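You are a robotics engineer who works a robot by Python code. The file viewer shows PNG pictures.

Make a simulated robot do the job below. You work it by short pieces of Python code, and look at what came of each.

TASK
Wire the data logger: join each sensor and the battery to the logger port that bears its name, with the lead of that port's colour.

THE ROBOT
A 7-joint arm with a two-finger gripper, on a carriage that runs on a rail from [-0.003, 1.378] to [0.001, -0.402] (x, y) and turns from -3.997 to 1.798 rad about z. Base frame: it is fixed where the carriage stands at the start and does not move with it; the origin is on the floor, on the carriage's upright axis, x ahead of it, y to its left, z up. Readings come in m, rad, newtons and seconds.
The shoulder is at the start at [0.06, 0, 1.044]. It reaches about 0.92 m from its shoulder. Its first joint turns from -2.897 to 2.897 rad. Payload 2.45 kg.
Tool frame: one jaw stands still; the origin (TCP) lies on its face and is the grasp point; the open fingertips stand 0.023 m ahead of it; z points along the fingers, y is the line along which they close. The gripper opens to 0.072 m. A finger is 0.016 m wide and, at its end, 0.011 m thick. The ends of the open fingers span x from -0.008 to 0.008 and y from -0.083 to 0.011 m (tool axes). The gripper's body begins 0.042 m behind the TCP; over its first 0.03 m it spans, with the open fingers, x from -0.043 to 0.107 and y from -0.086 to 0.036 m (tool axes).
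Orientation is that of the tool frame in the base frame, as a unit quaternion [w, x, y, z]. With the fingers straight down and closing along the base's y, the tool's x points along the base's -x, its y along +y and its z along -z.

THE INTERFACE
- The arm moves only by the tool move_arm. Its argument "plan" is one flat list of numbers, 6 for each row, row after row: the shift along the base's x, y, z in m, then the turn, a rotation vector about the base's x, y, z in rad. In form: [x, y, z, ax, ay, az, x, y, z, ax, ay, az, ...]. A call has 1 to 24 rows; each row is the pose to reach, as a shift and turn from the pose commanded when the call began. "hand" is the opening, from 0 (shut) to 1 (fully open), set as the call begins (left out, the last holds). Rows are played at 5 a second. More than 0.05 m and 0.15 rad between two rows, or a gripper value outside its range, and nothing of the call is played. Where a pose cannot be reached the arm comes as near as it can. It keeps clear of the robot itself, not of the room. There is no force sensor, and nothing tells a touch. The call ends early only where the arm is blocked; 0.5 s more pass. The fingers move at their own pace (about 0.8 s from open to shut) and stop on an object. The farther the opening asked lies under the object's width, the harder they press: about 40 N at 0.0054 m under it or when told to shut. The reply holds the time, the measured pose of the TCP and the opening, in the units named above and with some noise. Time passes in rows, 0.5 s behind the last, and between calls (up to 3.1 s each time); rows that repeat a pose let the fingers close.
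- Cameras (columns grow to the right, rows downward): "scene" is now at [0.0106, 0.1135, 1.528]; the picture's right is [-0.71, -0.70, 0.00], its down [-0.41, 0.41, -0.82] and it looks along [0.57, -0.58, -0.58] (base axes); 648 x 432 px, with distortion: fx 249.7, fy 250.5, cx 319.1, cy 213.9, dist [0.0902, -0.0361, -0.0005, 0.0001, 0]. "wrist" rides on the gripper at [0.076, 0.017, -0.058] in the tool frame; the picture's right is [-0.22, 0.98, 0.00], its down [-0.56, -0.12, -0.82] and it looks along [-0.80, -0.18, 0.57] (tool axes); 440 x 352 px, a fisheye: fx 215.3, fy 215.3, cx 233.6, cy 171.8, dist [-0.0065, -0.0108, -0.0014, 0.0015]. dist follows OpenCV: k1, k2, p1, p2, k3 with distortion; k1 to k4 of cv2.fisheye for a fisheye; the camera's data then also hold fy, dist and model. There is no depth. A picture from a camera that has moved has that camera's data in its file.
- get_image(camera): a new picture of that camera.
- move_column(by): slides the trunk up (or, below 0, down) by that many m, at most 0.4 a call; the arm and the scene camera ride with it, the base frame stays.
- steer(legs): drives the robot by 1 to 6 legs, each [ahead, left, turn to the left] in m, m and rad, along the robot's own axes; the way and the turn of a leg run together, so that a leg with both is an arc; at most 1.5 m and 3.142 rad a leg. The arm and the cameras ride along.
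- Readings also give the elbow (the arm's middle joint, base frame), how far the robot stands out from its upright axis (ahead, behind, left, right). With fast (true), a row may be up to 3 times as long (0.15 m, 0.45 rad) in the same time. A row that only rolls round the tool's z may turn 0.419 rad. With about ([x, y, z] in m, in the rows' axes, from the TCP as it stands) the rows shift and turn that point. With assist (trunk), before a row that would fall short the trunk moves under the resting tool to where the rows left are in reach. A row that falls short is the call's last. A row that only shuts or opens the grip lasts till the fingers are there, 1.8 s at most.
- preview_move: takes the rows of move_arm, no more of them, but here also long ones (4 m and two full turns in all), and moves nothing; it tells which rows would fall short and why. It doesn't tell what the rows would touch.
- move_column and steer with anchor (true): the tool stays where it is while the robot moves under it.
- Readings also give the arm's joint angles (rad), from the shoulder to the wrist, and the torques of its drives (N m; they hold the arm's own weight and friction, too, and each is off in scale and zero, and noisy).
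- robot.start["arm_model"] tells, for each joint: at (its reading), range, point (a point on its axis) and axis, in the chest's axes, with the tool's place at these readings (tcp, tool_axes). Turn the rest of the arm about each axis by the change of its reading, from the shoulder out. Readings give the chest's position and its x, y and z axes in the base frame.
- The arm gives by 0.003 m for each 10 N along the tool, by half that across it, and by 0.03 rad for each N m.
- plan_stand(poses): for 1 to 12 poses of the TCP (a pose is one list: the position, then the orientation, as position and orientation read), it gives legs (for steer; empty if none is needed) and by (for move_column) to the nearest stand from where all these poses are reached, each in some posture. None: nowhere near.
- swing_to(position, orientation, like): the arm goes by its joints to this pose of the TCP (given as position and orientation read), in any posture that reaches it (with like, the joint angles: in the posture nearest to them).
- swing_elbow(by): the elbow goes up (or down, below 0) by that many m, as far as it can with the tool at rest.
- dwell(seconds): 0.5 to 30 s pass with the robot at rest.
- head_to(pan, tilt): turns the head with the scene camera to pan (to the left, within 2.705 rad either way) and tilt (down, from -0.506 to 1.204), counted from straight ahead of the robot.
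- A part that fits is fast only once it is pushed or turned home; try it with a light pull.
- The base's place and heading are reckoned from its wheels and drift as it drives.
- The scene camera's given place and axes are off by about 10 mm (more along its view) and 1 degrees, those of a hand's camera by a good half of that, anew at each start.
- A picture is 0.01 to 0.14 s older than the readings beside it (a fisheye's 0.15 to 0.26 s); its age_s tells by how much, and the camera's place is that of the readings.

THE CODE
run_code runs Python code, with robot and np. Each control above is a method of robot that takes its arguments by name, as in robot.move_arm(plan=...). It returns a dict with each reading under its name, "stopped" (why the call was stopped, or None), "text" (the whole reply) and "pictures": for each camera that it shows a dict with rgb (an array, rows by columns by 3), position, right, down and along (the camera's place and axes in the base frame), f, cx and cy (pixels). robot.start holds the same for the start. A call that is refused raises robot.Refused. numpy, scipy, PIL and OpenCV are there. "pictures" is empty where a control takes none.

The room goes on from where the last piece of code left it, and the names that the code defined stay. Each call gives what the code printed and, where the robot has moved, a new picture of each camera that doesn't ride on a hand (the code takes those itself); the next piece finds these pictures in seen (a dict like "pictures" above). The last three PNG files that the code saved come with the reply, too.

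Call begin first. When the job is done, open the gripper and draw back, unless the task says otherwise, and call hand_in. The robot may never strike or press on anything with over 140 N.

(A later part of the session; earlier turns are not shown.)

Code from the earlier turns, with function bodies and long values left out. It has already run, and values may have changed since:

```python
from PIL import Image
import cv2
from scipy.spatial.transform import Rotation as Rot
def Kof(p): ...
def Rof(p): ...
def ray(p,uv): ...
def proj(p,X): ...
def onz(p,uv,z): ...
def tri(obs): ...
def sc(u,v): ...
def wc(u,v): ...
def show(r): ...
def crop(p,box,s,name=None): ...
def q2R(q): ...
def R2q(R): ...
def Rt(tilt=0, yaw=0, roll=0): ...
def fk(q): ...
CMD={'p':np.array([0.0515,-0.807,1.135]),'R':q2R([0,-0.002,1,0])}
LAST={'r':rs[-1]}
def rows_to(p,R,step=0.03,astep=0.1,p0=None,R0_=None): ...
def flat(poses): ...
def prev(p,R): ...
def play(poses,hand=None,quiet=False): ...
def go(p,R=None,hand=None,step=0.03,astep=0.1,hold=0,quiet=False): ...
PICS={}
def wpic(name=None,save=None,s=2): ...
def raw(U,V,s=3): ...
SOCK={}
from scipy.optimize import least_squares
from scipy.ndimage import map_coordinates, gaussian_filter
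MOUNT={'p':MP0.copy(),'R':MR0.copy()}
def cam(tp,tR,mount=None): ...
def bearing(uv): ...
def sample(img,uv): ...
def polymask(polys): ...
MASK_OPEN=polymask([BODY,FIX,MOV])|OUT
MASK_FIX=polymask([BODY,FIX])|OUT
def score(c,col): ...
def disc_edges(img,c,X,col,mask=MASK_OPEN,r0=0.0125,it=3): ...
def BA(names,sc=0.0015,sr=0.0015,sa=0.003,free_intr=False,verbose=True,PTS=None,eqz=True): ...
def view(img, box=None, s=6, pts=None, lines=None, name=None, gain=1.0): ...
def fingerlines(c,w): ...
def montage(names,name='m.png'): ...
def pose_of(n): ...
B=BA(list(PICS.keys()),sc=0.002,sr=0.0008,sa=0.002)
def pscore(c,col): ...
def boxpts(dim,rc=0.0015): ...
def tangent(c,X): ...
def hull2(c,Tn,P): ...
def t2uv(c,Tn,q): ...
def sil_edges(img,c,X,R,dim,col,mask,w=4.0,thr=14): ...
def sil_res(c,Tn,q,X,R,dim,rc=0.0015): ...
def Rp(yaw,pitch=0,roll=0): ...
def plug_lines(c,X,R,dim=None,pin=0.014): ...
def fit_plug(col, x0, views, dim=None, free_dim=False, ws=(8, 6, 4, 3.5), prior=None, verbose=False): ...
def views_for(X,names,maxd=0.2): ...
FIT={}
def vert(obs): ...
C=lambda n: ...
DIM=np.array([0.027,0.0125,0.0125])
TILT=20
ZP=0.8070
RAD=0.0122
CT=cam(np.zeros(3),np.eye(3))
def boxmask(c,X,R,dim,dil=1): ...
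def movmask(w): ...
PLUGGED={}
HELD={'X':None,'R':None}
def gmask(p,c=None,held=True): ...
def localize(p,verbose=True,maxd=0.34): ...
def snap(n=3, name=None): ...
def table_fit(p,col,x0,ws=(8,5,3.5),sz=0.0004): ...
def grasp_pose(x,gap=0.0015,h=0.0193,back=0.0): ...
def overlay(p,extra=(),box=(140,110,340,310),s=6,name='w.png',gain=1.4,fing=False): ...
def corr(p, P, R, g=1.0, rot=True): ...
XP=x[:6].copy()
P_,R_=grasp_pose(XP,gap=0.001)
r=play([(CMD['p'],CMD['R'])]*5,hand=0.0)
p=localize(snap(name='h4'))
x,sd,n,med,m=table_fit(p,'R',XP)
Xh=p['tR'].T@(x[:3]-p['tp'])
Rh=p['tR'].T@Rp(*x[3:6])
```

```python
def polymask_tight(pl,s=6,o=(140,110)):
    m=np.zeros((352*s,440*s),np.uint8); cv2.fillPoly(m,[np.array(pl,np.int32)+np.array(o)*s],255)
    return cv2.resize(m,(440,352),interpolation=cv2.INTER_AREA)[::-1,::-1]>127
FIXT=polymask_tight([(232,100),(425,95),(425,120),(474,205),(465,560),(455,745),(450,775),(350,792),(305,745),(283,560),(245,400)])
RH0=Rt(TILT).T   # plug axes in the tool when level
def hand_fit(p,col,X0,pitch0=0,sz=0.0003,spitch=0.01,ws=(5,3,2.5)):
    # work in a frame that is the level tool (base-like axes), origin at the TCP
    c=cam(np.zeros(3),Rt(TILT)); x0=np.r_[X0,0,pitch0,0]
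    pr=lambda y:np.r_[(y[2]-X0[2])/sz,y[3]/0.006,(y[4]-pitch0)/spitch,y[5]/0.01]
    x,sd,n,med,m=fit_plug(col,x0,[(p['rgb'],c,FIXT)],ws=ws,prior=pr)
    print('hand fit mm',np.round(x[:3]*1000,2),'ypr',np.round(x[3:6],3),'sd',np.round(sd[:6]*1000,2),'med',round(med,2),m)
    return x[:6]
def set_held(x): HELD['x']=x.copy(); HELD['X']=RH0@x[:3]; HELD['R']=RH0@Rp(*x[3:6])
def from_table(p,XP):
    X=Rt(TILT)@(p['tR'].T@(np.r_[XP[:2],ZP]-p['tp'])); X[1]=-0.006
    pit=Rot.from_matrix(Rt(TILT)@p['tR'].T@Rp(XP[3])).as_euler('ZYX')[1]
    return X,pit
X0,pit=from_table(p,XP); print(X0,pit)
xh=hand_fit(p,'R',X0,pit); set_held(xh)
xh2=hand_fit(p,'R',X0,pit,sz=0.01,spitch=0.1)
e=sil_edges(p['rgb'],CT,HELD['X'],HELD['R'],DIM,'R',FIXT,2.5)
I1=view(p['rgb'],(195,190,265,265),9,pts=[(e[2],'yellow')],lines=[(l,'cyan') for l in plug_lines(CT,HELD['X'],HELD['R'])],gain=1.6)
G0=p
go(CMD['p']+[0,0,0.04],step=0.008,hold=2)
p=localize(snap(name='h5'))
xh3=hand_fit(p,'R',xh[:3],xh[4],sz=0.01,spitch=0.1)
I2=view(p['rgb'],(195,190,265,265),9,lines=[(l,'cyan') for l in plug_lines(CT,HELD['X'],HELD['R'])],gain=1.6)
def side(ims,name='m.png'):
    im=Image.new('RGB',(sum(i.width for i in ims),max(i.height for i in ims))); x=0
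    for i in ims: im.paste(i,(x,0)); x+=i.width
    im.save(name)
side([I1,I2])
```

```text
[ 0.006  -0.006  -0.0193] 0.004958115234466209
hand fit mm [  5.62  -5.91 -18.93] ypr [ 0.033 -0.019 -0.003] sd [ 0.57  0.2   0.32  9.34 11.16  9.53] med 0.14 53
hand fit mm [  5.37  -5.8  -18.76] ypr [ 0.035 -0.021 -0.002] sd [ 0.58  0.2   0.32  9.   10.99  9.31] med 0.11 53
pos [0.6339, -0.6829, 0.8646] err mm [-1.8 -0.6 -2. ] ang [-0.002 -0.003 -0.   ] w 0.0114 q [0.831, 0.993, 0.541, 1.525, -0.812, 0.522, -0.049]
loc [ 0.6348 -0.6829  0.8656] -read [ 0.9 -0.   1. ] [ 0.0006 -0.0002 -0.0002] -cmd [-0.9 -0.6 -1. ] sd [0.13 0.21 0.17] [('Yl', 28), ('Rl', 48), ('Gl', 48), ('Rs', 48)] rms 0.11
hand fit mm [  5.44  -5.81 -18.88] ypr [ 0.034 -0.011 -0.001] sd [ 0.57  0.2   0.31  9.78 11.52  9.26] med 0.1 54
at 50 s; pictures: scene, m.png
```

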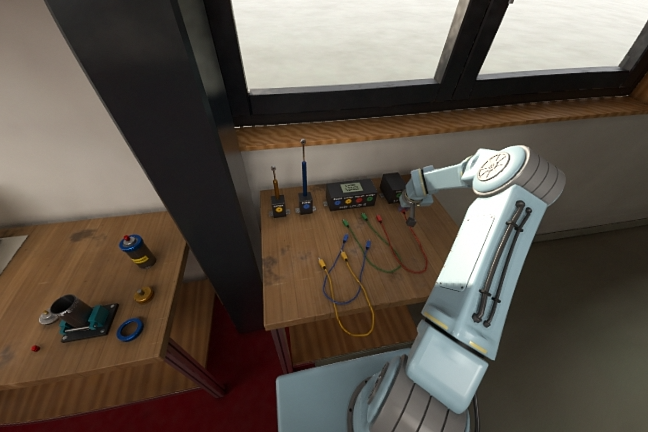

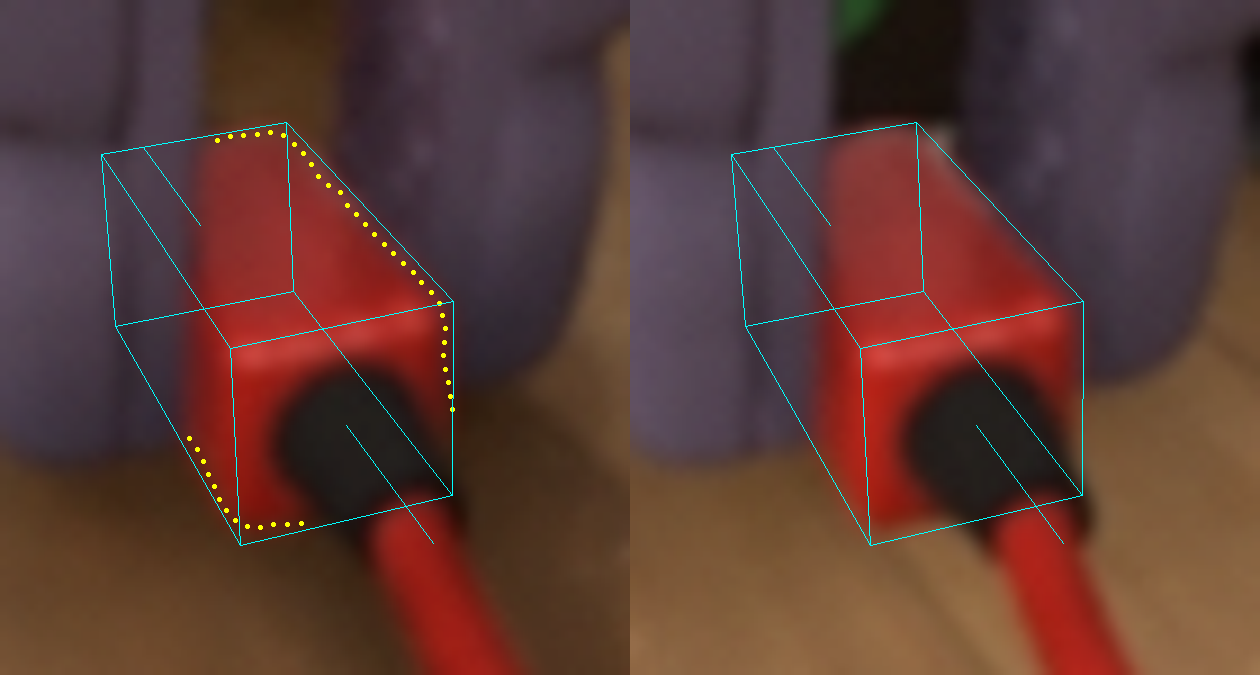

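```python
for n in ['h1','h2','h3']:
    q=PICS[n]; Xl=Rt(TILT)@(q['tR'].T@(np.r_[XP[:2],ZP]-q['tp'])); ypr=Rot.from_matrix(Rt(TILT)@q['tR'].T@Rp(XP[3])).as_euler('ZYX')
    print(n,'expected',Xl*1000,ypr); hand_fit(q,'R',Xl,ypr[1],sz=0.01,spitch=0.1)
ims=[]
for n in ['h3','h4']:
    ims.append(view(PICS[n]['rgb'],(195,190,265,265),9,gain=1.8,lines=[(l,'cyan') for l in plug_lines(CT,RH0@np.array([0.006,-0.006,-0.0193]),RH0)]))
side(ims)
```

```text
h1 expected [ 18.2827  -8.5013 -49.9879] [ 0.0174 -0.0049 -0.0032]
hand fit mm [ 18.32  -8.5  -50.07] ypr [ 0.016 -0.013 -0.009] sd [ 0.85  0.24  0.65  8.05 18.32 13.18] med 0.09 70
h2 expected [  6.4651  -6.6335 -22.9385] [0.0006 0.0029 0.0054]
hand fit mm [  5.32  -6.75 -22.93] ypr [-0.    -0.01  -0.004] sd [ 0.55  0.19  0.33  4.8  10.85  9.99] med 0.12 58
h3 expected [  6.0765  -7.5377 -19.4372] [-0.0003  0.0051 -0.0011]
hand fit mm [  5.48  -7.67 -19.39] ypr [ 0.004 -0.012 -0.002] sd [ 0.57  0.21  0.32  6.07 10.52  9.31] med 0.11 58
at 50 s; pictures: m.png
```

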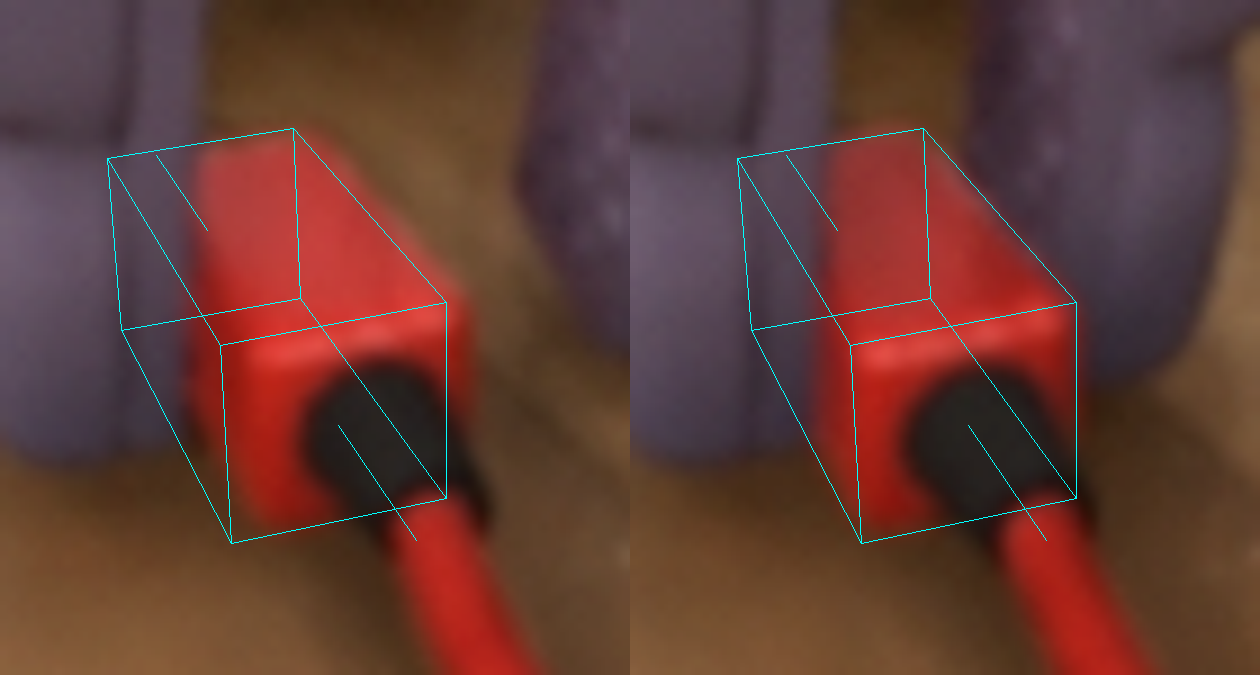

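```python
PIN={'R':0.014,'B':0.014,'Y':0.014,'G':0.010}
set_held(np.array([0.006,-0.0059,-0.01905,0.025,0.003,0])); HELD['col']='R'
SYAW=0.002
def ins_pose(k,d,off=(0,0)):
    # d: distance of the pin tip in front of the face
    Rw=Rp(SYAW); R=Rw@HELD['R'].T
    Xw=SOCK[k]+Rw@np.array([-(d+PIN[HELD['col']]+DIM[0]/2),off[0],off[1]])
    return Xw-R@HELD['X'],R
def tip_state(p,k):
    Rw=p['tR']@HELD['R']; X=p['tp']+p['tR']@HELD['X']; tip=X+Rw[:,0]*(PIN[HELD['col']]+DIM[0]/2)
    e=Rp(SYAW).T@(tip-SOCK[k]); ypr=Rot.from_matrix(Rp(SYAW).T@Rw).as_euler('ZYX')
    print('  tip-socket mm',np.round(e*1000,2),'ypr',np.round(ypr,3),'tau',LAST['r']['joint torques'],'w',LAST['r']['gripper_width']); return e
def circ(c,X,r): a=np.linspace(0,2*np.pi,40); return proj(c,X+r*np.c_[0*a,np.cos(a),np.sin(a)])
def ov_ins(p,k,name='w.png',box=(110,110,330,310),s=6,gain=1.6):
    L=[(circ(p['c'],SOCK[j],RAD),'white') for j in SOCK if np.linalg.norm(SOCK[j]-p['tp'])<0.2]+[(circ(p['c'],SOCK[k],0.002),'white')]
    if HELD['X'] is not None: L+=[(l,'cyan') for l in plug_lines(CT,HELD['X'],HELD['R'],pin=PIN[HELD['col']])]
    return view(p['rgb'],box,s,lines=L,name=name,gain=gain)
P_,R_=ins_pose('Rs',0.02); print(P_,prev(P_,R_))
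go(P_,R_,step=0.012,hold=2)
p=localize(snap(name='i1')); tip_state(p,'Rs')
hand_fit(p,'R',xh[:3],xh[4],sz=0.01,spitch=0.1)
ov_ins(p,'Rs',box=(0,0,440,352),s=3)
```

```text
[ 0.6682 -0.8091  0.865 ] every row is in reach
pos [0.6683, -0.8098, 0.8635] err mm [ 0.1 -0.7 -1.5] ang [-0.004  0.004 -0.   ] w 0.0114 q [0.906, 1.237, 0.651, 0.969, -0.798, 0.922, -0.611]
loc [ 0.6679 -0.8089  0.8641] -read [-0.4  0.9  0.6] [ 0.0003 -0.0001  0.0003] -cmd [-0.3  0.2 -0.9] sd [0.59 0.32 0.28] [('Gs', 48)] rms 0.1
  tip-socket mm [-20.41   0.11  -1.  ] ypr [ 0.     0.004 -0.004] tau [0.52, -26.36, 4.76, -7.46, 0.2, -0.32, -0.05] w 0.0114
hand fit mm [  4.4   -5.54 -18.29] ypr [ 0.007 -0.011 -0.004] sd [ 0.58  0.2   0.32  7.67 11.03  9.94] med 0.1 53
at 53 s; pictures: scene, w.png
```

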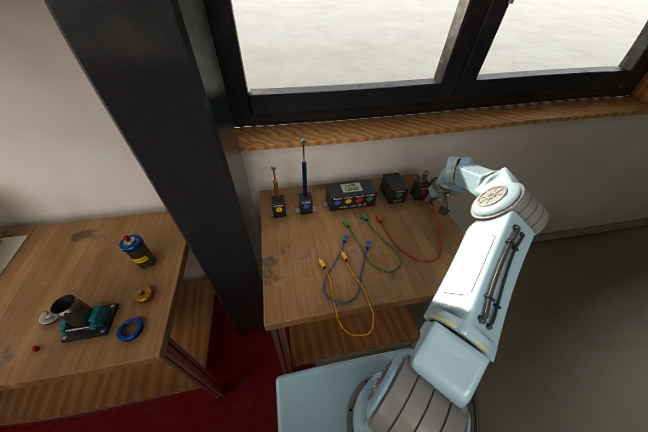

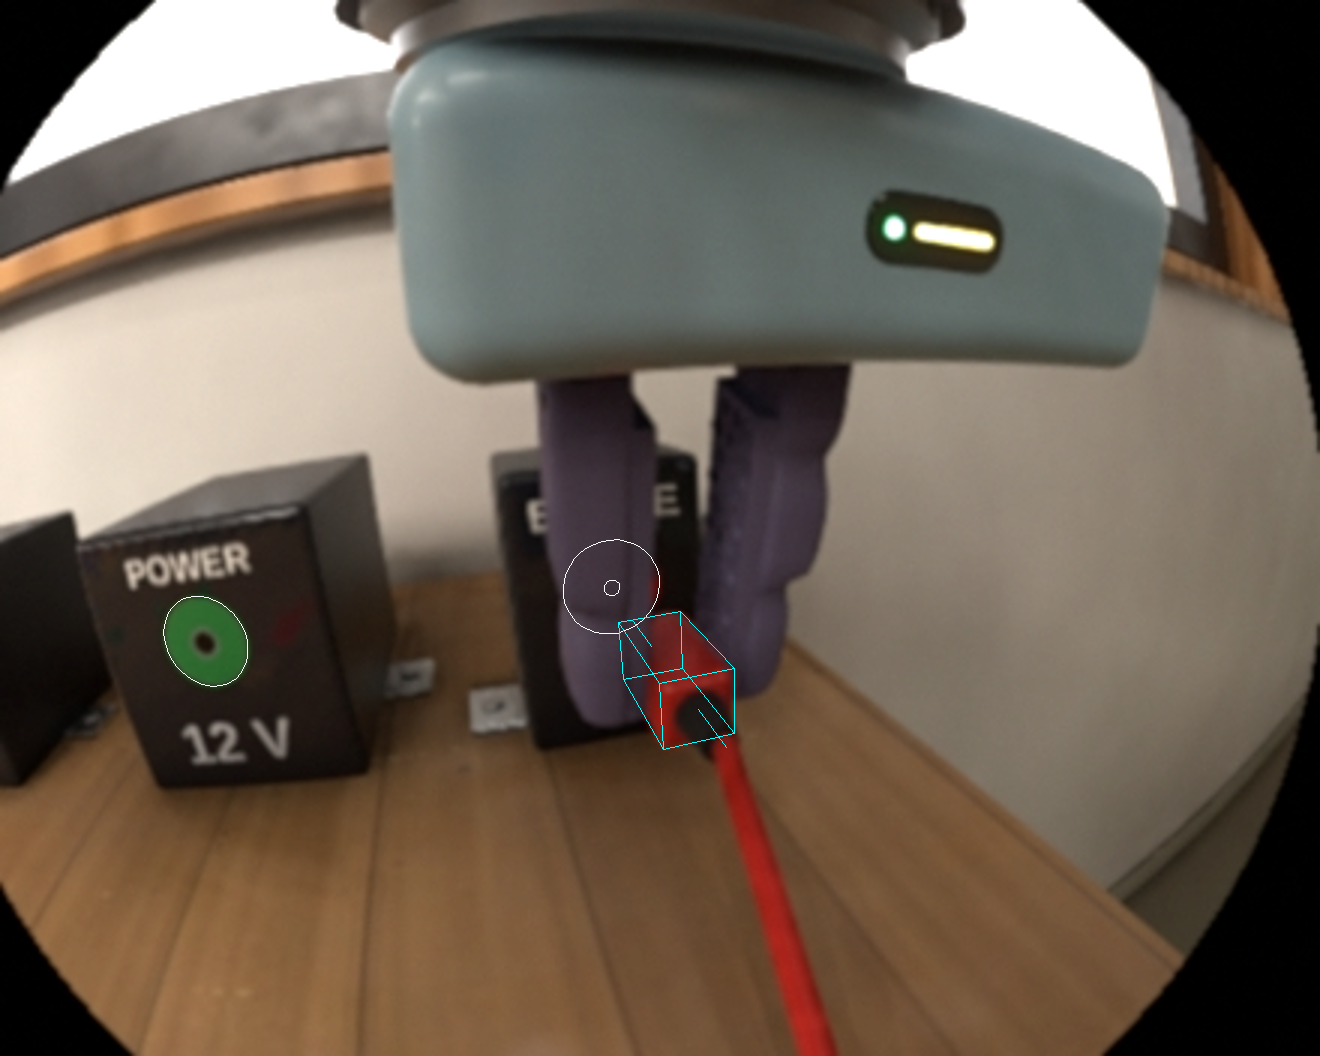

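```python
CALN=list(B['T'].keys())
def facex(y): return 0.7212-SYAW*(y+0.52)
GY=np.arange(-0.19,-0.85,-0.00025); GZ=np.arange(0.885,0.795,-0.00025)
YY,ZZ=np.meshgrid(GY,GZ); FP=np.c_[facex(YY.ravel()),YY.ravel(),ZZ.ravel()]
acc=np.zeros((len(FP),3));wt=np.zeros(len(FP))
for n in CALN:
    c=C(n); v=FP-c['position']; dist=np.linalg.norm(v,axis=1); uv=proj(c,FP)
    ok=(uv[:,0]>1)&(uv[:,0]<438)&(uv[:,1]>1)&(uv[:,1]<350)
    dm=cv2.distanceTransform((~MASK_OPEN).astype(np.uint8),cv2.DIST_L2,3)
    w=np.zeros(len(FP)); w[ok]=np.clip(dm[uv[ok,1].astype(int),uv[ok,0].astype(int)]/6,0,1)*((v[ok,0]/dist[ok])/dist[ok]*0.12)**8
    acc[ok]+=sample(PICS[n]['rgb'],uv[ok])*w[ok,None]; wt+=w
MOS=(acc/np.maximum(wt,1e-30)[:,None]).reshape(len(GZ),len(GY),3)
im=np.clip(MOS*1.4,0,255).astype(np.uint8)
Image.fromarray(np.vstack([im[:,:1320],im[:,1320:2640]])).save('mos.png')
side([view(PICS[n]['rgb'],(195,190,265,265),9,gain=1.8,lines=[(l,'cyan') for l in plug_lines(CT,RH0@np.array([0.006,-0.006,-0.01905]),RH0)]) for n in ['h5','i1']])
```

```text
at 53 s; pictures: mos.png, m.png
```

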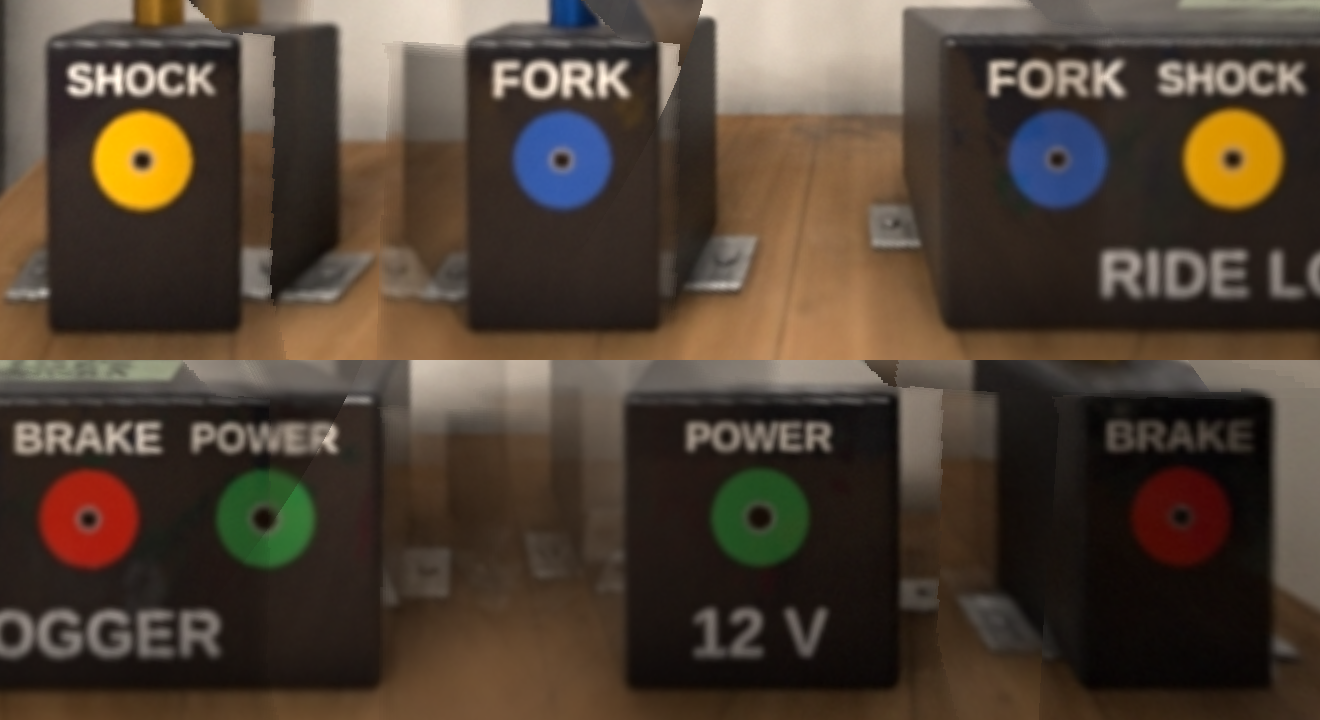

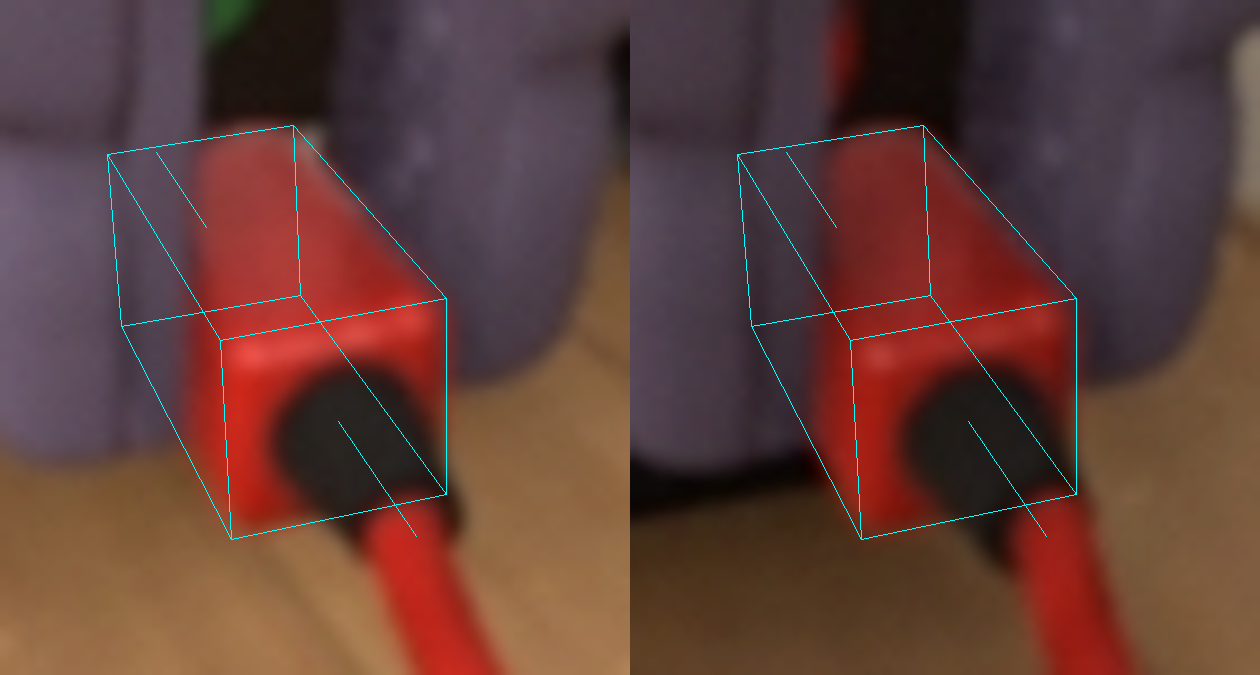

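```python
BLOCKS=[(X[1]-0.0205,X[1]+0.0205,X[2]+0.014,X[2]+0.0265) for X in SOCK.values()]+[(-0.502,-0.462,0.809,0.825),(-0.54,-0.502,0.809,0.825),(-0.579,-0.54,0.809,0.825),(-0.729,-0.691,0.809,0.825)]
TX={'dx':0.0}
def build_mos(dx):
    FPx=FP+[dx,0,0]; acc=np.zeros(len(FP));wt=np.zeros(len(FP))
    dm=cv2.distanceTransform((~MASK_OPEN).astype(np.uint8),cv2.DIST_L2,3)
    for n in CALN:
        c=C(n); v=FPx-c['position']; dist=np.linalg.norm(v,axis=1); uv=proj(c,FPx)
        ok=(uv[:,0]>1)&(uv[:,0]<438)&(uv[:,1]>1)&(uv[:,1]<350)
        w=np.zeros(len(FP)); w[ok]=np.clip(dm[uv[ok,1].astype(int),uv[ok,0].astype(int)]/6,0,1)*((v[ok,0]/dist[ok])/dist[ok]*0.12)**8
        acc[ok]+=sample(PICS[n]['rgb'],uv[ok]).mean(1)*w[ok]; wt+=w
    TX['dx']=dx; TX['L']=(acc/np.maximum(wt,1e-30)).reshape(len(GZ),len(GY))
build_mos(0.0)
def text_obs(img,c,mask):
    lum=img.astype(float).mean(2); out=[]
    for bi,(y0,y1,z0,z1) in enumerate(BLOCKS):
        ctr=np.array([0.7212,(y0+y1)/2,(z0+z1)/2]); v=ctr-c['position']; dist=np.linalg.norm(v)
        if dist>0.22 or v[0]/dist<0.45 or v@c['along']<0.02: continue
        y,z=np.meshgrid(np.arange(y0,y1,0.0006),np.arange(z0,z1,0.0006)); y=y.ravel();z=z.ravel()
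        P=np.c_[facex(y)+TX['dx'],y,z]; uv=proj(c,P)
        ok=(uv[:,0]>3)&(uv[:,0]<436)&(uv[:,1]>3)&(uv[:,1]<348)
        ok[ok]&=~mask[np.round(uv[ok,1]).astype(int),np.round(uv[ok,0]).astype(int)]
        if ok.sum()<100: continue
        P=P[ok];uv=uv[ok]; I=map_coordinates(lum,[uv[:,1],uv[:,0]],order=1)
        if I.std()<5: continue
        T=lambda d:map_coordinates(TX['L'],[(0.885-(P[:,2]+d[1]))/0.00025,(-0.19-(P[:,1]+d[0]))/0.00025],order=1)
        In=(I-I.mean())/I.std(); yy=(P[:,1]-P[:,1].mean())/0.02
        def res(d):
            t=T(d*0.001); A=np.c_[t,np.ones(len(t)),t*yy,yy]; return In-A@np.linalg.lstsq(A,In,rcond=None)[0]
        best=min(((np.sum(res(np.array([a,b]))**2),a,b) for a in(-1.5,0,1.5) for b in(-1.5,0,1.5)))
        o=least_squares(res,np.array(best[1:],float)+0.01,diff_step=None,jac=lambda d:np.stack([(res(d+e)-res(d-e))/0.3 for e in np.eye(2)*0.15],1))
        rms=np.sqrt(np.mean(o.fun**2))
        if rms>0.45 or np.abs(o.x).max()>3: continue
        cov=np.linalg.inv(o.jac.T@o.jac)*rms**2*12+np.eye(2)*0.1**2
        w=np.abs(In); A=(P*w[:,None]).sum(0)/w.sum()
        out.append(dict(bi=bi,b=bearing(proj(c,A))[0],X=A+np.r_[0,o.x*0.001],W=np.linalg.cholesky(np.linalg.inv(cov)).T,d=o.x,rms=rms,n=len(P),sd=np.sqrt(np.diag(cov)),v=(A-c['position'])))
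    return out
rows=[]
for n in CALN:
    for t in text_obs(PICS[n]['rgb'],C(n),MASK_OPEN): rows.append((t['bi'],*t['d'],t['v'][1]/t['v'][0],t['v'][2]/t['v'][0],t['rms'],*t['sd']))
rows=np.array(rows); print(len(rows),'std of shifts',rows[:,1:3].std(0),'rms',rows[:,5].mean())
for j in (0,1):
    a=rows[:,1+j].copy();b=rows[:,3+j].copy()
    for bi in set(rows[:,0]): m=rows[:,0]==bi; a[m]-=a[m].mean(); b[m]-=b[m].mean()
    print('slope mm',a@b/(b@b),'resid',np.std(a-b*(a@b/(b@b))))
```

```text
67 std of shifts [0.1436 0.064 ] rms 0.2016907533638845
slope mm -0.038246775251173315 resid 0.11335912412328135
slope mm -0.10008499353210219 resid 0.048562250056856736
at 53 s; pictures: none, as the robot has not moved
```

```python
def localize(p,verbose=True,maxd=0.34):
    rp=np.array(p['r_position']); rR=q2R(p['r_orientation']); x=np.zeros(6)
    for it in range(2):
        c=cam(rp+x[:3],Rot.from_rotvec(x[3:]).as_matrix()@rR); mask=gmask(p,c); obs=[]
        for k,X in SOCK.items():
            v=X-c['position']
            if np.linalg.norm(v)>maxd or v@c['along']<0.02: continue
            d=disc_edges(p['rgb'],c,X,k[0],mask,RAD,it=2)
            if d and d['n']>=10 and d['rms']<0.0004 and np.linalg.norm(d['X']-X)<0.006: obs.append((k,bearing(d['uv'])))
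        tob=text_obs(p['rgb'],c,mask)
        def res(x):
            tR=Rot.from_rotvec(x[3:]).as_matrix()@rR; o=rp+x[:3]+tR@MOUNT['p']; R=tR@MOUNT['R']; out=[x[:3]/0.0008,x[3:]/0.0016]
            for k,b in obs:
                d=b@R.T; t=(SOCK[k][0]-o[0])/d[:,0]; P=o+d*t[:,None]
                out.append((np.linalg.norm(P-SOCK[k],axis=1)-RAD)/t*215*np.abs(d[:,0])**0.5/0.7)
            for t in tob:
                d=R@t['b']; P=o+d*(t['X'][0]-o[0])/d[0]; out.append(t['W']@((P-t['X'])[1:]*1000))
            return np.concatenate(out)
        o=least_squares(res,x,loss='soft_l1',f_scale=2,x_scale=0.001); x=o.x
    sd=np.sqrt(np.diag(np.linalg.inv(o.jac.T@o.jac)))
    p['tp']=rp+x[:3]; p['tR']=Rot.from_rotvec(x[3:]).as_matrix()@rR; p['c']=cam(p['tp'],p['tR'])
    if verbose: print('loc',p['tp'],'-read',np.round(x[:3]*1000,1),'-cmd',np.round((p['tp']-p['cmd_p'])*1000,1),'sd',np.round(sd[:3]*1000,2),' '.join(f'{k}{len(b)}' for k,b in obs),'txt',[t['bi'] for t in tob],np.round(o.fun[len(o.fun)-2*len(tob):],1) if tob else '')
    return p
set_held(np.array([0.0055,-0.0059,-0.0190,0.015,0.003,0]))
p=localize(p); tip_state(p,'Rs')
def approach(k,d,off=(0,0),n=3,tol=0.0004,name=None,step=0.004):
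    global p
    P_,R_=ins_pose(k,d,off)
    for i in range(n):
        go(*corr(p,P_,R_),step=step,hold=2,quiet=True)
        p=localize(snap(name=name)); e=tip_state(p,k)
        if np.hypot(e[1]-off[0],e[2]-off[1])<tol and abs(e[0]+d)<0.001: break
    return e
approach('Rs',0.010,n=1); approach('Rs',0.004,name='i2')
ov_ins(p,'Rs')
```

```text
loc [ 0.668  -0.8089  0.864 ] -read [-0.3  0.9  0.5] -cmd [-0.2  0.2 -1. ] sd [0.21 0.13 0.14] Gs48 txt [6, 7, 11] [ 0.3 -0.2  0.2  0.4 -0.  -0.5]
  tip-socket mm [-20.79  -0.14  -1.09] ypr [-0.01   0.004 -0.003] tau [0.52, -26.36, 4.76, -7.46, 0.2, -0.32, -0.05] w 0.0114
loc [ 0.6775 -0.8088  0.8652] -read [-0.7  0.5 -0.3] -cmd [-1.3  0.5 -0.7] sd [0.21 0.12 0.13] Gs48 txt [6, 7, 11] [ 0.3 -0.1  0.2  0.6  0.3 -0.4]
  tip-socket mm [-11.02   0.36   0.44] ypr [-0.002 -0.006  0.006] tau [0.44, -27.26, 4.45, -7.19, 0.17, -0.42, 0.01] w 0.0114
loc [ 0.6852 -0.8103  0.8662] -read [-0.2 -0.1  0.9] -cmd [-0.8 -0.7  0.5] sd [0.21 0.12 0.13] Gs48 txt [6, 7, 11] [ 0.9 -0.2  0.1  0.1  0.2 -0.1]
  tip-socket mm [-3.44 -1.06  1.18] ypr [ 0.006  0.003 -0.002] tau [0.58, -27.58, 4.4, -7.32, 0.2, -0.43, 0.02] w 0.0114
loc [ 0.6842 -0.8087  0.8652] -read [0.3 0.2 1. ] -cmd [-1.2 -0.3  0.7] sd [0.19 0.12 0.13] Gs48 txt [6, 7, 11] [ 0.4  0.3  0.2  0.1  0.4 -0.6]
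  tip-socket mm [-4.49  0.34  0.09] ypr [-0.002  0.004 -0.001] tau [0.23, -26.85, 4.22, -7.87, 0.16, -0.33, -0.08] w 0.0114
at 55 s; pictures: scene, w.png
```

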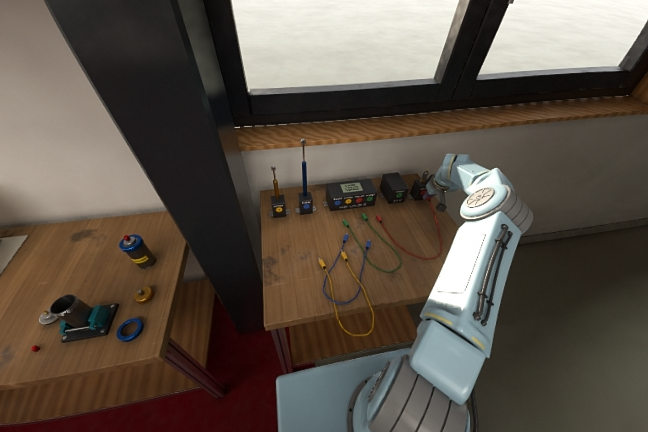

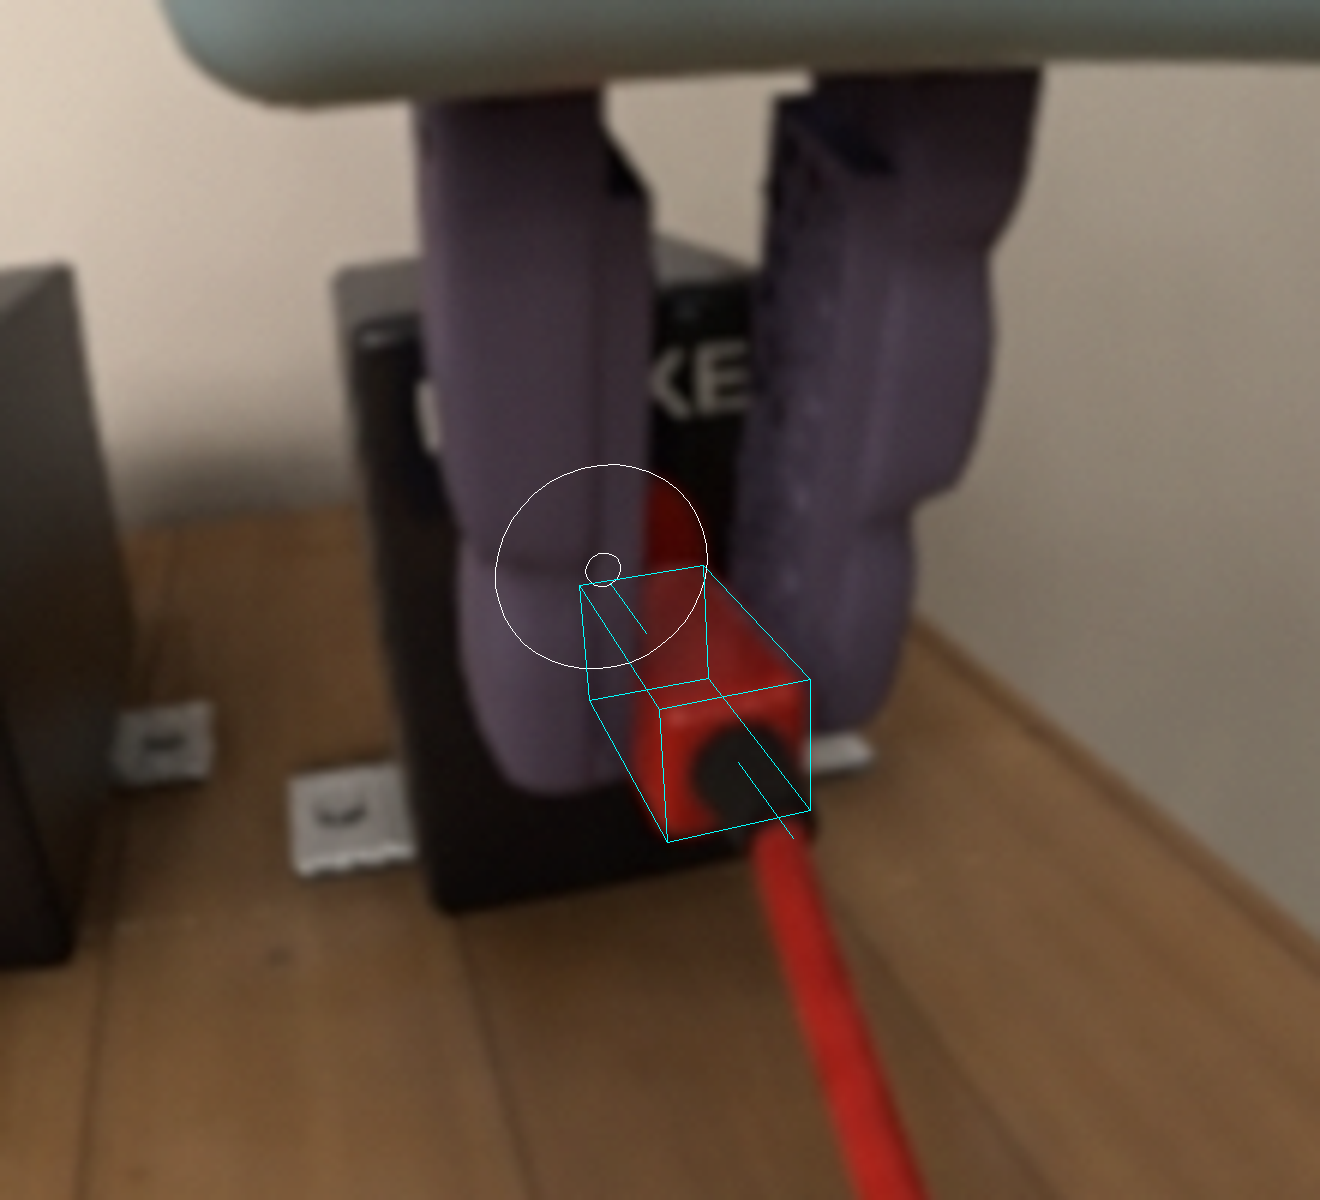

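```python
def adv(k,dx,g=0.7,off=(0,0),name=None):
    global p
    e=tip_state_q(p,k)
    go(CMD['p']+Rp(SYAW)@np.array([dx,-g*(e[1]-off[0]),-g*(e[2]-off[1])]),step=0.0015,hold=2,quiet=True)
    p=localize(snap(name=name)); return tip_state(p,k)
def tip_state_q(p,k):
    Rw=p['tR']@HELD['R']; X=p['tp']+p['tR']@HELD['X']; tip=X+Rw[:,0]*(PIN[HELD['col']]+DIM[0]/2)
    return Rp(SYAW).T@(tip-SOCK[k])
for dx in (0.002,0.0015,0.0015,0.002,0.002):
    e=adv('Rs',dx)
    if (p['cmd_p']-p['tp'])[0]>0.003: break
ov_ins(p,'Rs')
```

```text
loc [ 0.6867 -0.8083  0.8643] -read [0.7 0.1 0.9] -cmd [-0.7  0.2 -0. ] sd [0.2  0.12 0.14] Gs48 txt [6, 7, 11] [ 0.6  0.2  0.4  0.7  0.3 -1. ]
  tip-socket mm [-1.99  0.62 -0.72] ypr [-0.003  0.004 -0.001] tau [0.42, -27.35, 4.4, -7.22, 0.18, -0.38, 0.04] w 0.0114
loc [ 0.6886 -0.8087  0.8649] -read [ 0.2 -0.4  0. ] -cmd [-0.3  0.3  0. ] sd [0.21 0.13 0.15] Gs48 txt [6, 7, 11] [ 0.4  0.1  0.5  1.   0.4 -0.8]
  tip-socket mm [-0.16  0.26 -0.14] ypr [-0.003  0.004 -0.002] tau [0.41, -27.3, 4.26, -7.42, 0.2, -0.39, 0.03] w 0.0114
loc [ 0.6904 -0.8087  0.8643] -read [ 0.2  0.1 -0.4] -cmd [-0.   0.5 -0.7] sd [0.2  0.12 0.13] Gs48 txt [6, 7, 11] [ 1.1 -0.   0.   0.3  0.1 -0.3]
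  tip-socket mm [ 1.65  0.26 -0.74] ypr [-0.004  0.003 -0.   ] tau [0.42, -28.12, 4.42, -7.94, 0.19, -0.61, -0.03] w 0.0114
loc [ 0.6911 -0.8086  0.8642] -read [-1.2  0.7  0.6] -cmd [-1.3  0.7 -1.3] sd [0.21 0.12 0.13] Gs48 txt [6, 7, 11] [ 1.  -0.2  0.  -0.1  0.1  0.1]
  tip-socket mm [ 2.46  0.33 -0.75] ypr [-0.003  0.    -0.001] tau [-0.04, -29.88, 4.89, -8.72, 0.26, -0.78, 0.01] w 0.0114
loc [ 0.693  -0.8088  0.8645] -read [-0.9  0.8  0.6] -cmd [-1.4  0.8 -1.5] sd [0.21 0.12 0.13] Gs48 txt [6, 7, 11] [ 0.2  0.2  0.7  0.4  0.7 -0.8]
  tip-socket mm [ 4.19  0.26 -0.71] ypr [-0.001  0.008  0.001] tau [-1.0, -30.94, 5.53, -9.58, 0.36, -1.31, -0.01] w 0.0114
at 60 s; pictures: scene, w.png
```

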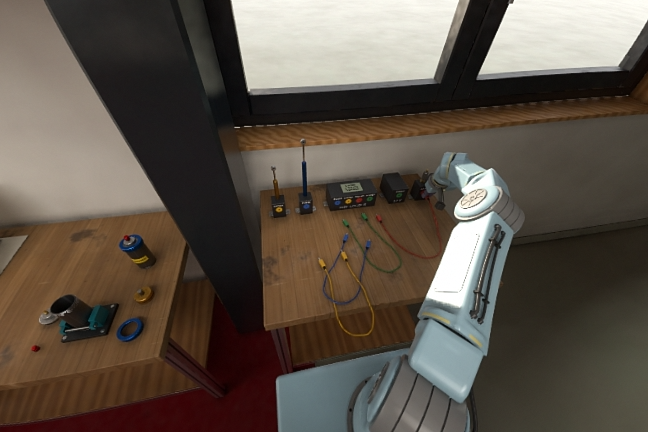

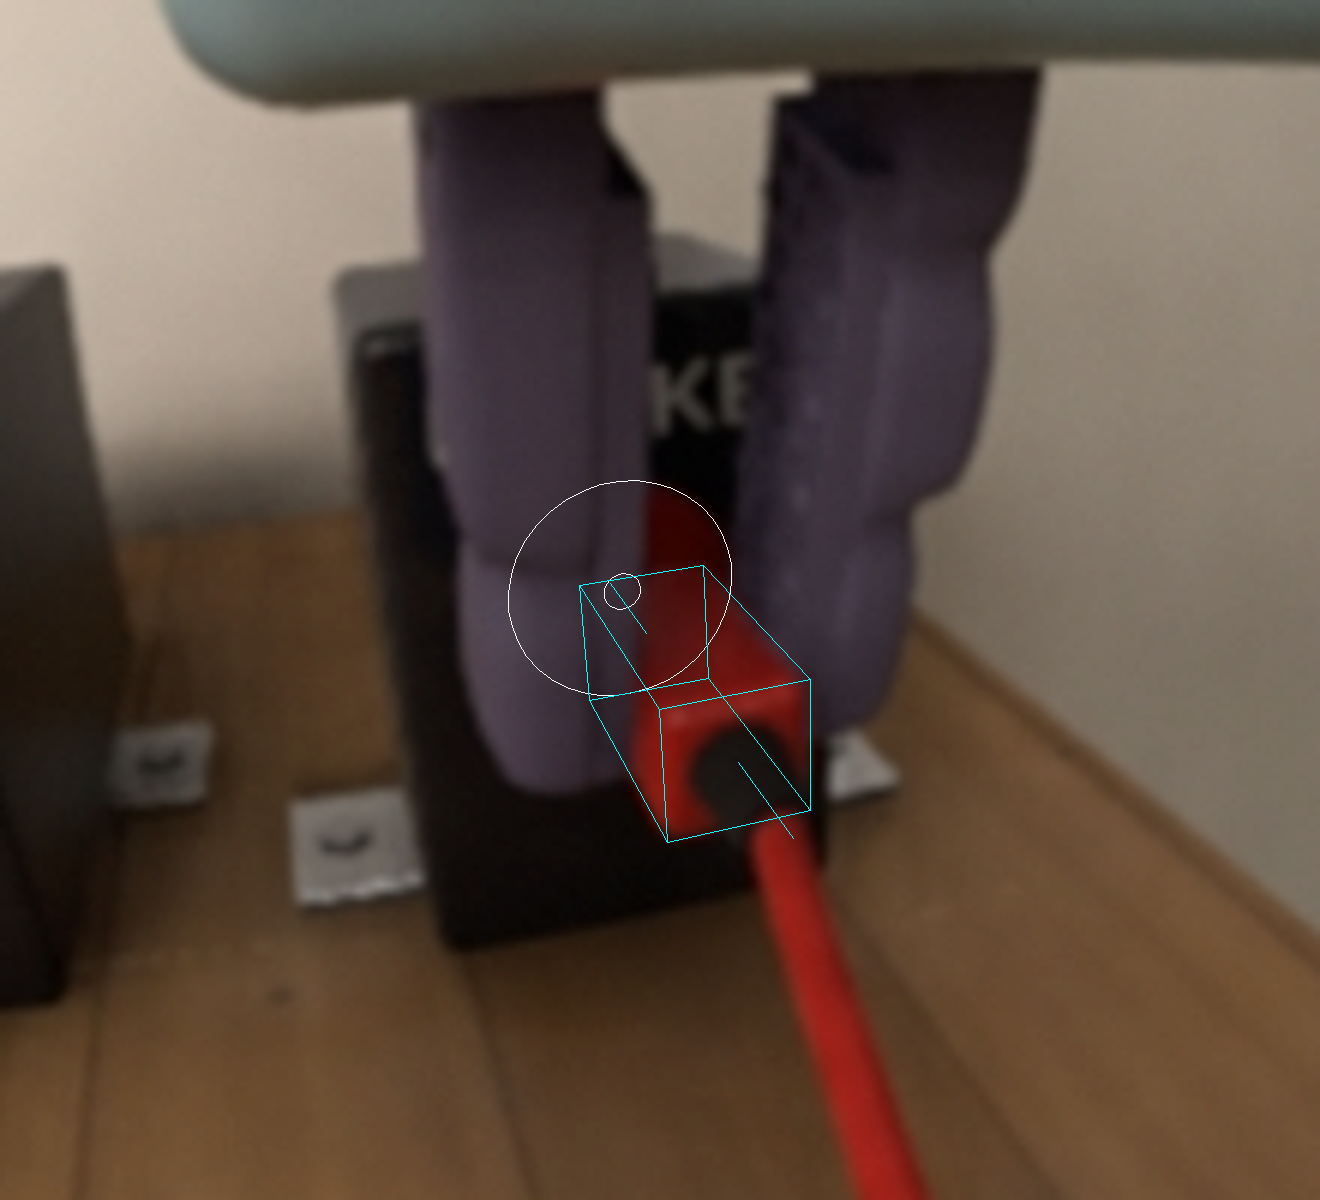

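```python
def jac(q,off=np.zeros(3)):
    a,R,_=fk(q); X=a+R@off; J=np.zeros((3,7))
    for i in range(7):
        qq=np.array(q,float);qq[i]+=1e-5; b,Rb,_=fk(qq); J[:,i]=(b+Rb@off-X)/1e-5
    return J
TAU0=np.array([0.42,-27.35,4.35,-7.3,0.19,-0.385,0.03])
WT=1/np.array([0.15,0.35,0.2,0.25,0.04,0.05,0.04])
def force(r=None):
    r=r or LAST['r']; J=jac(r['joint angles'],HELD['X'] if HELD['X'] is not None else np.zeros(3))
    return np.linalg.lstsq(J.T*WT[:,None],(np.array(r['joint torques'])-TAU0)*WT,rcond=None)[0]
print(force())
def push(k,d,name=None):
    global p
    go(CMD['p']+Rp(SYAW)@np.array(d),step=0.0015,hold=2,quiet=True)
    p=localize(snap(name=name),verbose=False); e=tip_state_q(p,k); F=force()
    ypr=Rot.from_matrix(Rp(SYAW).T@p['tR']@HELD['R']).as_euler('ZYX')
    print('tip',np.round(e*1000,2),'lag',np.round((p['cmd_p']-p['tp'])*1000,1),'F',np.round(F,1),'ypr',np.round(ypr,3),'w',LAST['r']['gripper_width']); return e,F
e,F=push('Rs',[0.002,0.0003,-0.0011])
for i in range(4):
    if F[0]>20 or e[0]>0.0135: break
    e,F=push('Rs',[0.002,0,0])
ov_ins(p,'Rs')
```

```text
[ 4.9302 -1.2557  3.5744]
tip [ 6.63  0.28 -0.75] lag [ 1.1 -0.7  0.7] F [ 3.5 -0.2  1.8] ypr [-0.004  0.002 -0.002] w 0.0114
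tip [ 7.66  0.25 -0.68] lag [ 2.1 -0.5  0.6] F [ 6.3 -2.2  0.9] ypr [ 0.     0.002 -0.   ] w 0.0114
tip [ 9.01  0.3  -0.77] lag [ 2.6 -0.6  0.5] F [ 9.8 -2.4  0.4] ypr [-0.003  0.006  0.001] w 0.0114
tip [ 9.17  0.28 -0.7 ] lag [ 4.4 -0.7  0.4] F [11.5 -2.6 -0.2] ypr [-0.005  0.006  0.   ] w 0.0114
tip [11.84  0.26 -0.67] lag [ 3.8 -0.6  0.5] F [ 8.3 -2.3  0.8] ypr [-0.004  0.004 -0.   ] w 0.0114
at 64 s; pictures: scene, w.png
```

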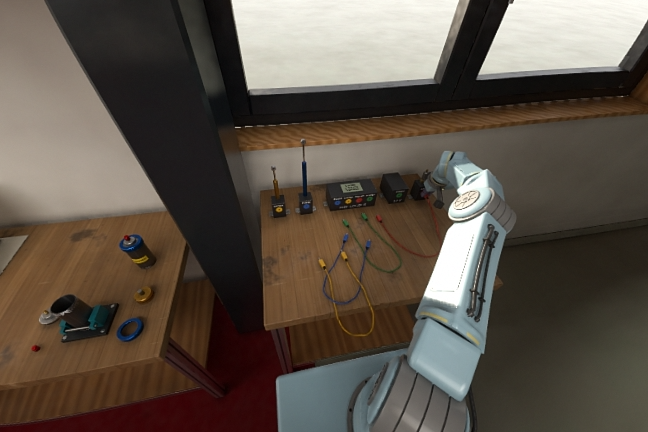

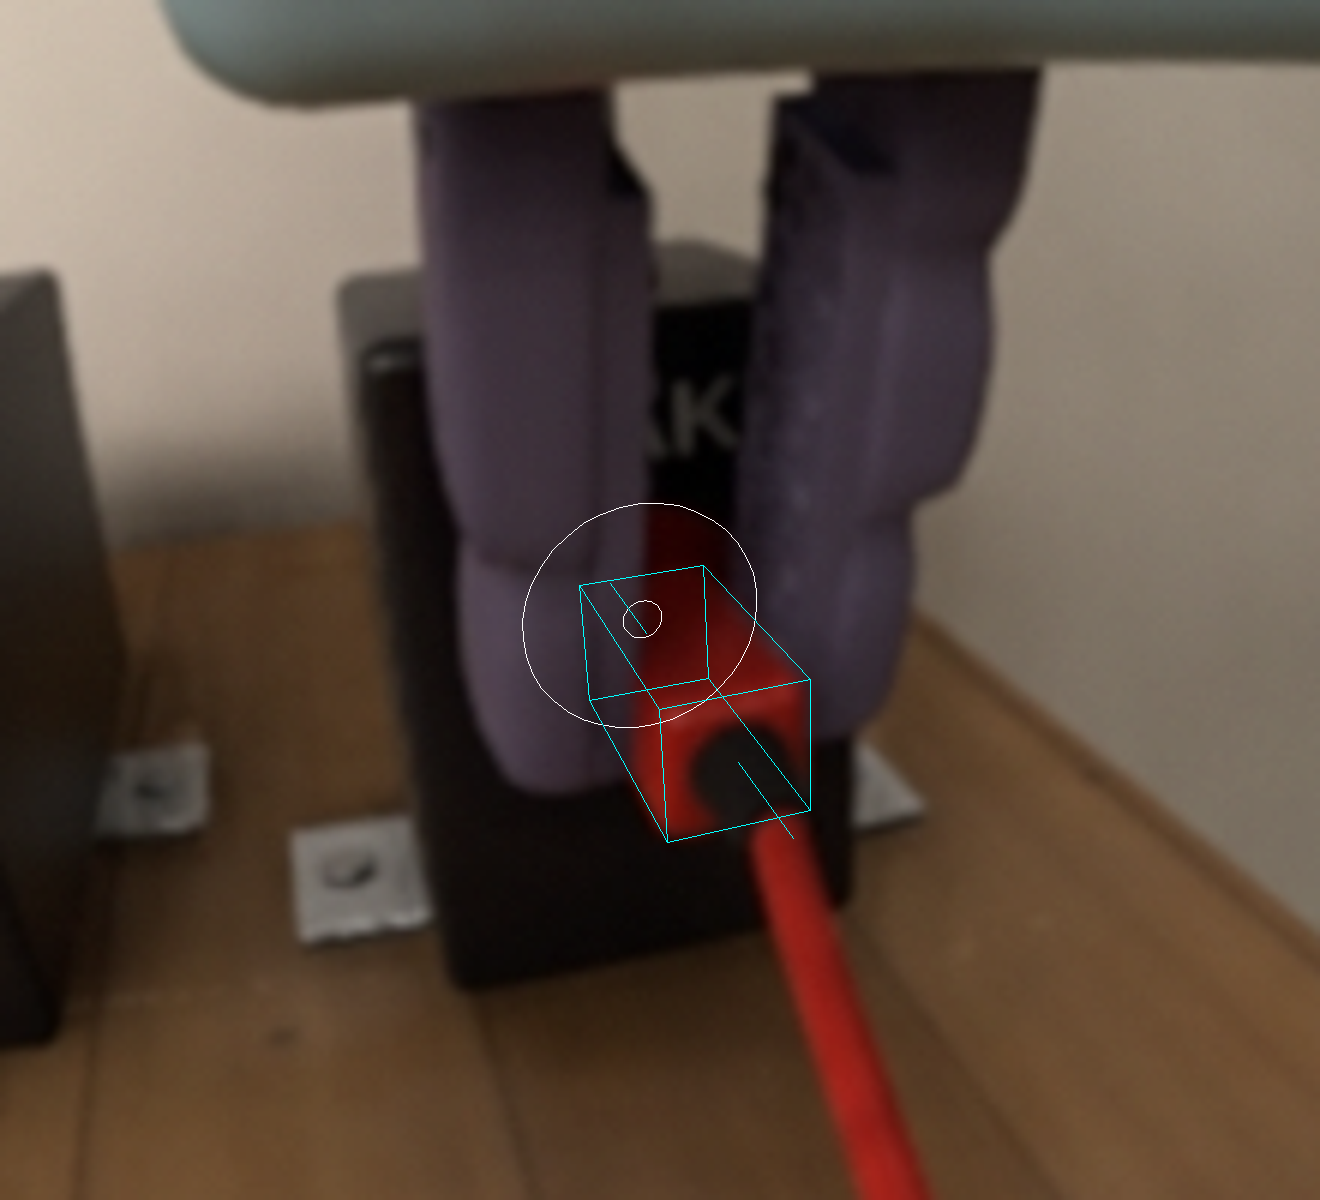

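```python
for i in range(5):
    e,F=push('Rs',[0.0015,0,0])
    if F[0]>18: break
ov_ins(p,'Rs')
```

```text
tip [13.26  0.24 -0.58] lag [ 3.9 -0.6  0.4] F [ 8.9 -1.8  0.7] ypr [-0.003  0.004 -0.001] w 0.0114
tip [13.48  0.24 -0.62] lag [ 5.1 -0.4  0.2] F [12.5 -3.7  0.7] ypr [0.001 0.01  0.001] w 0.0114
tip [13.36  0.22 -0.51] lag [ 6.7 -0.5  0.1] F [15.7 -3.7  0.6] ypr [-0.002  0.01  -0.   ] w 0.0114
tip [13.53  0.21 -0.64] lag [ 7.9 -0.4  0.1] F [21.  -5.4 -1.4] ypr [-0.001  0.014  0.003] w 0.0114
at 67 s; pictures: scene, w.png
```

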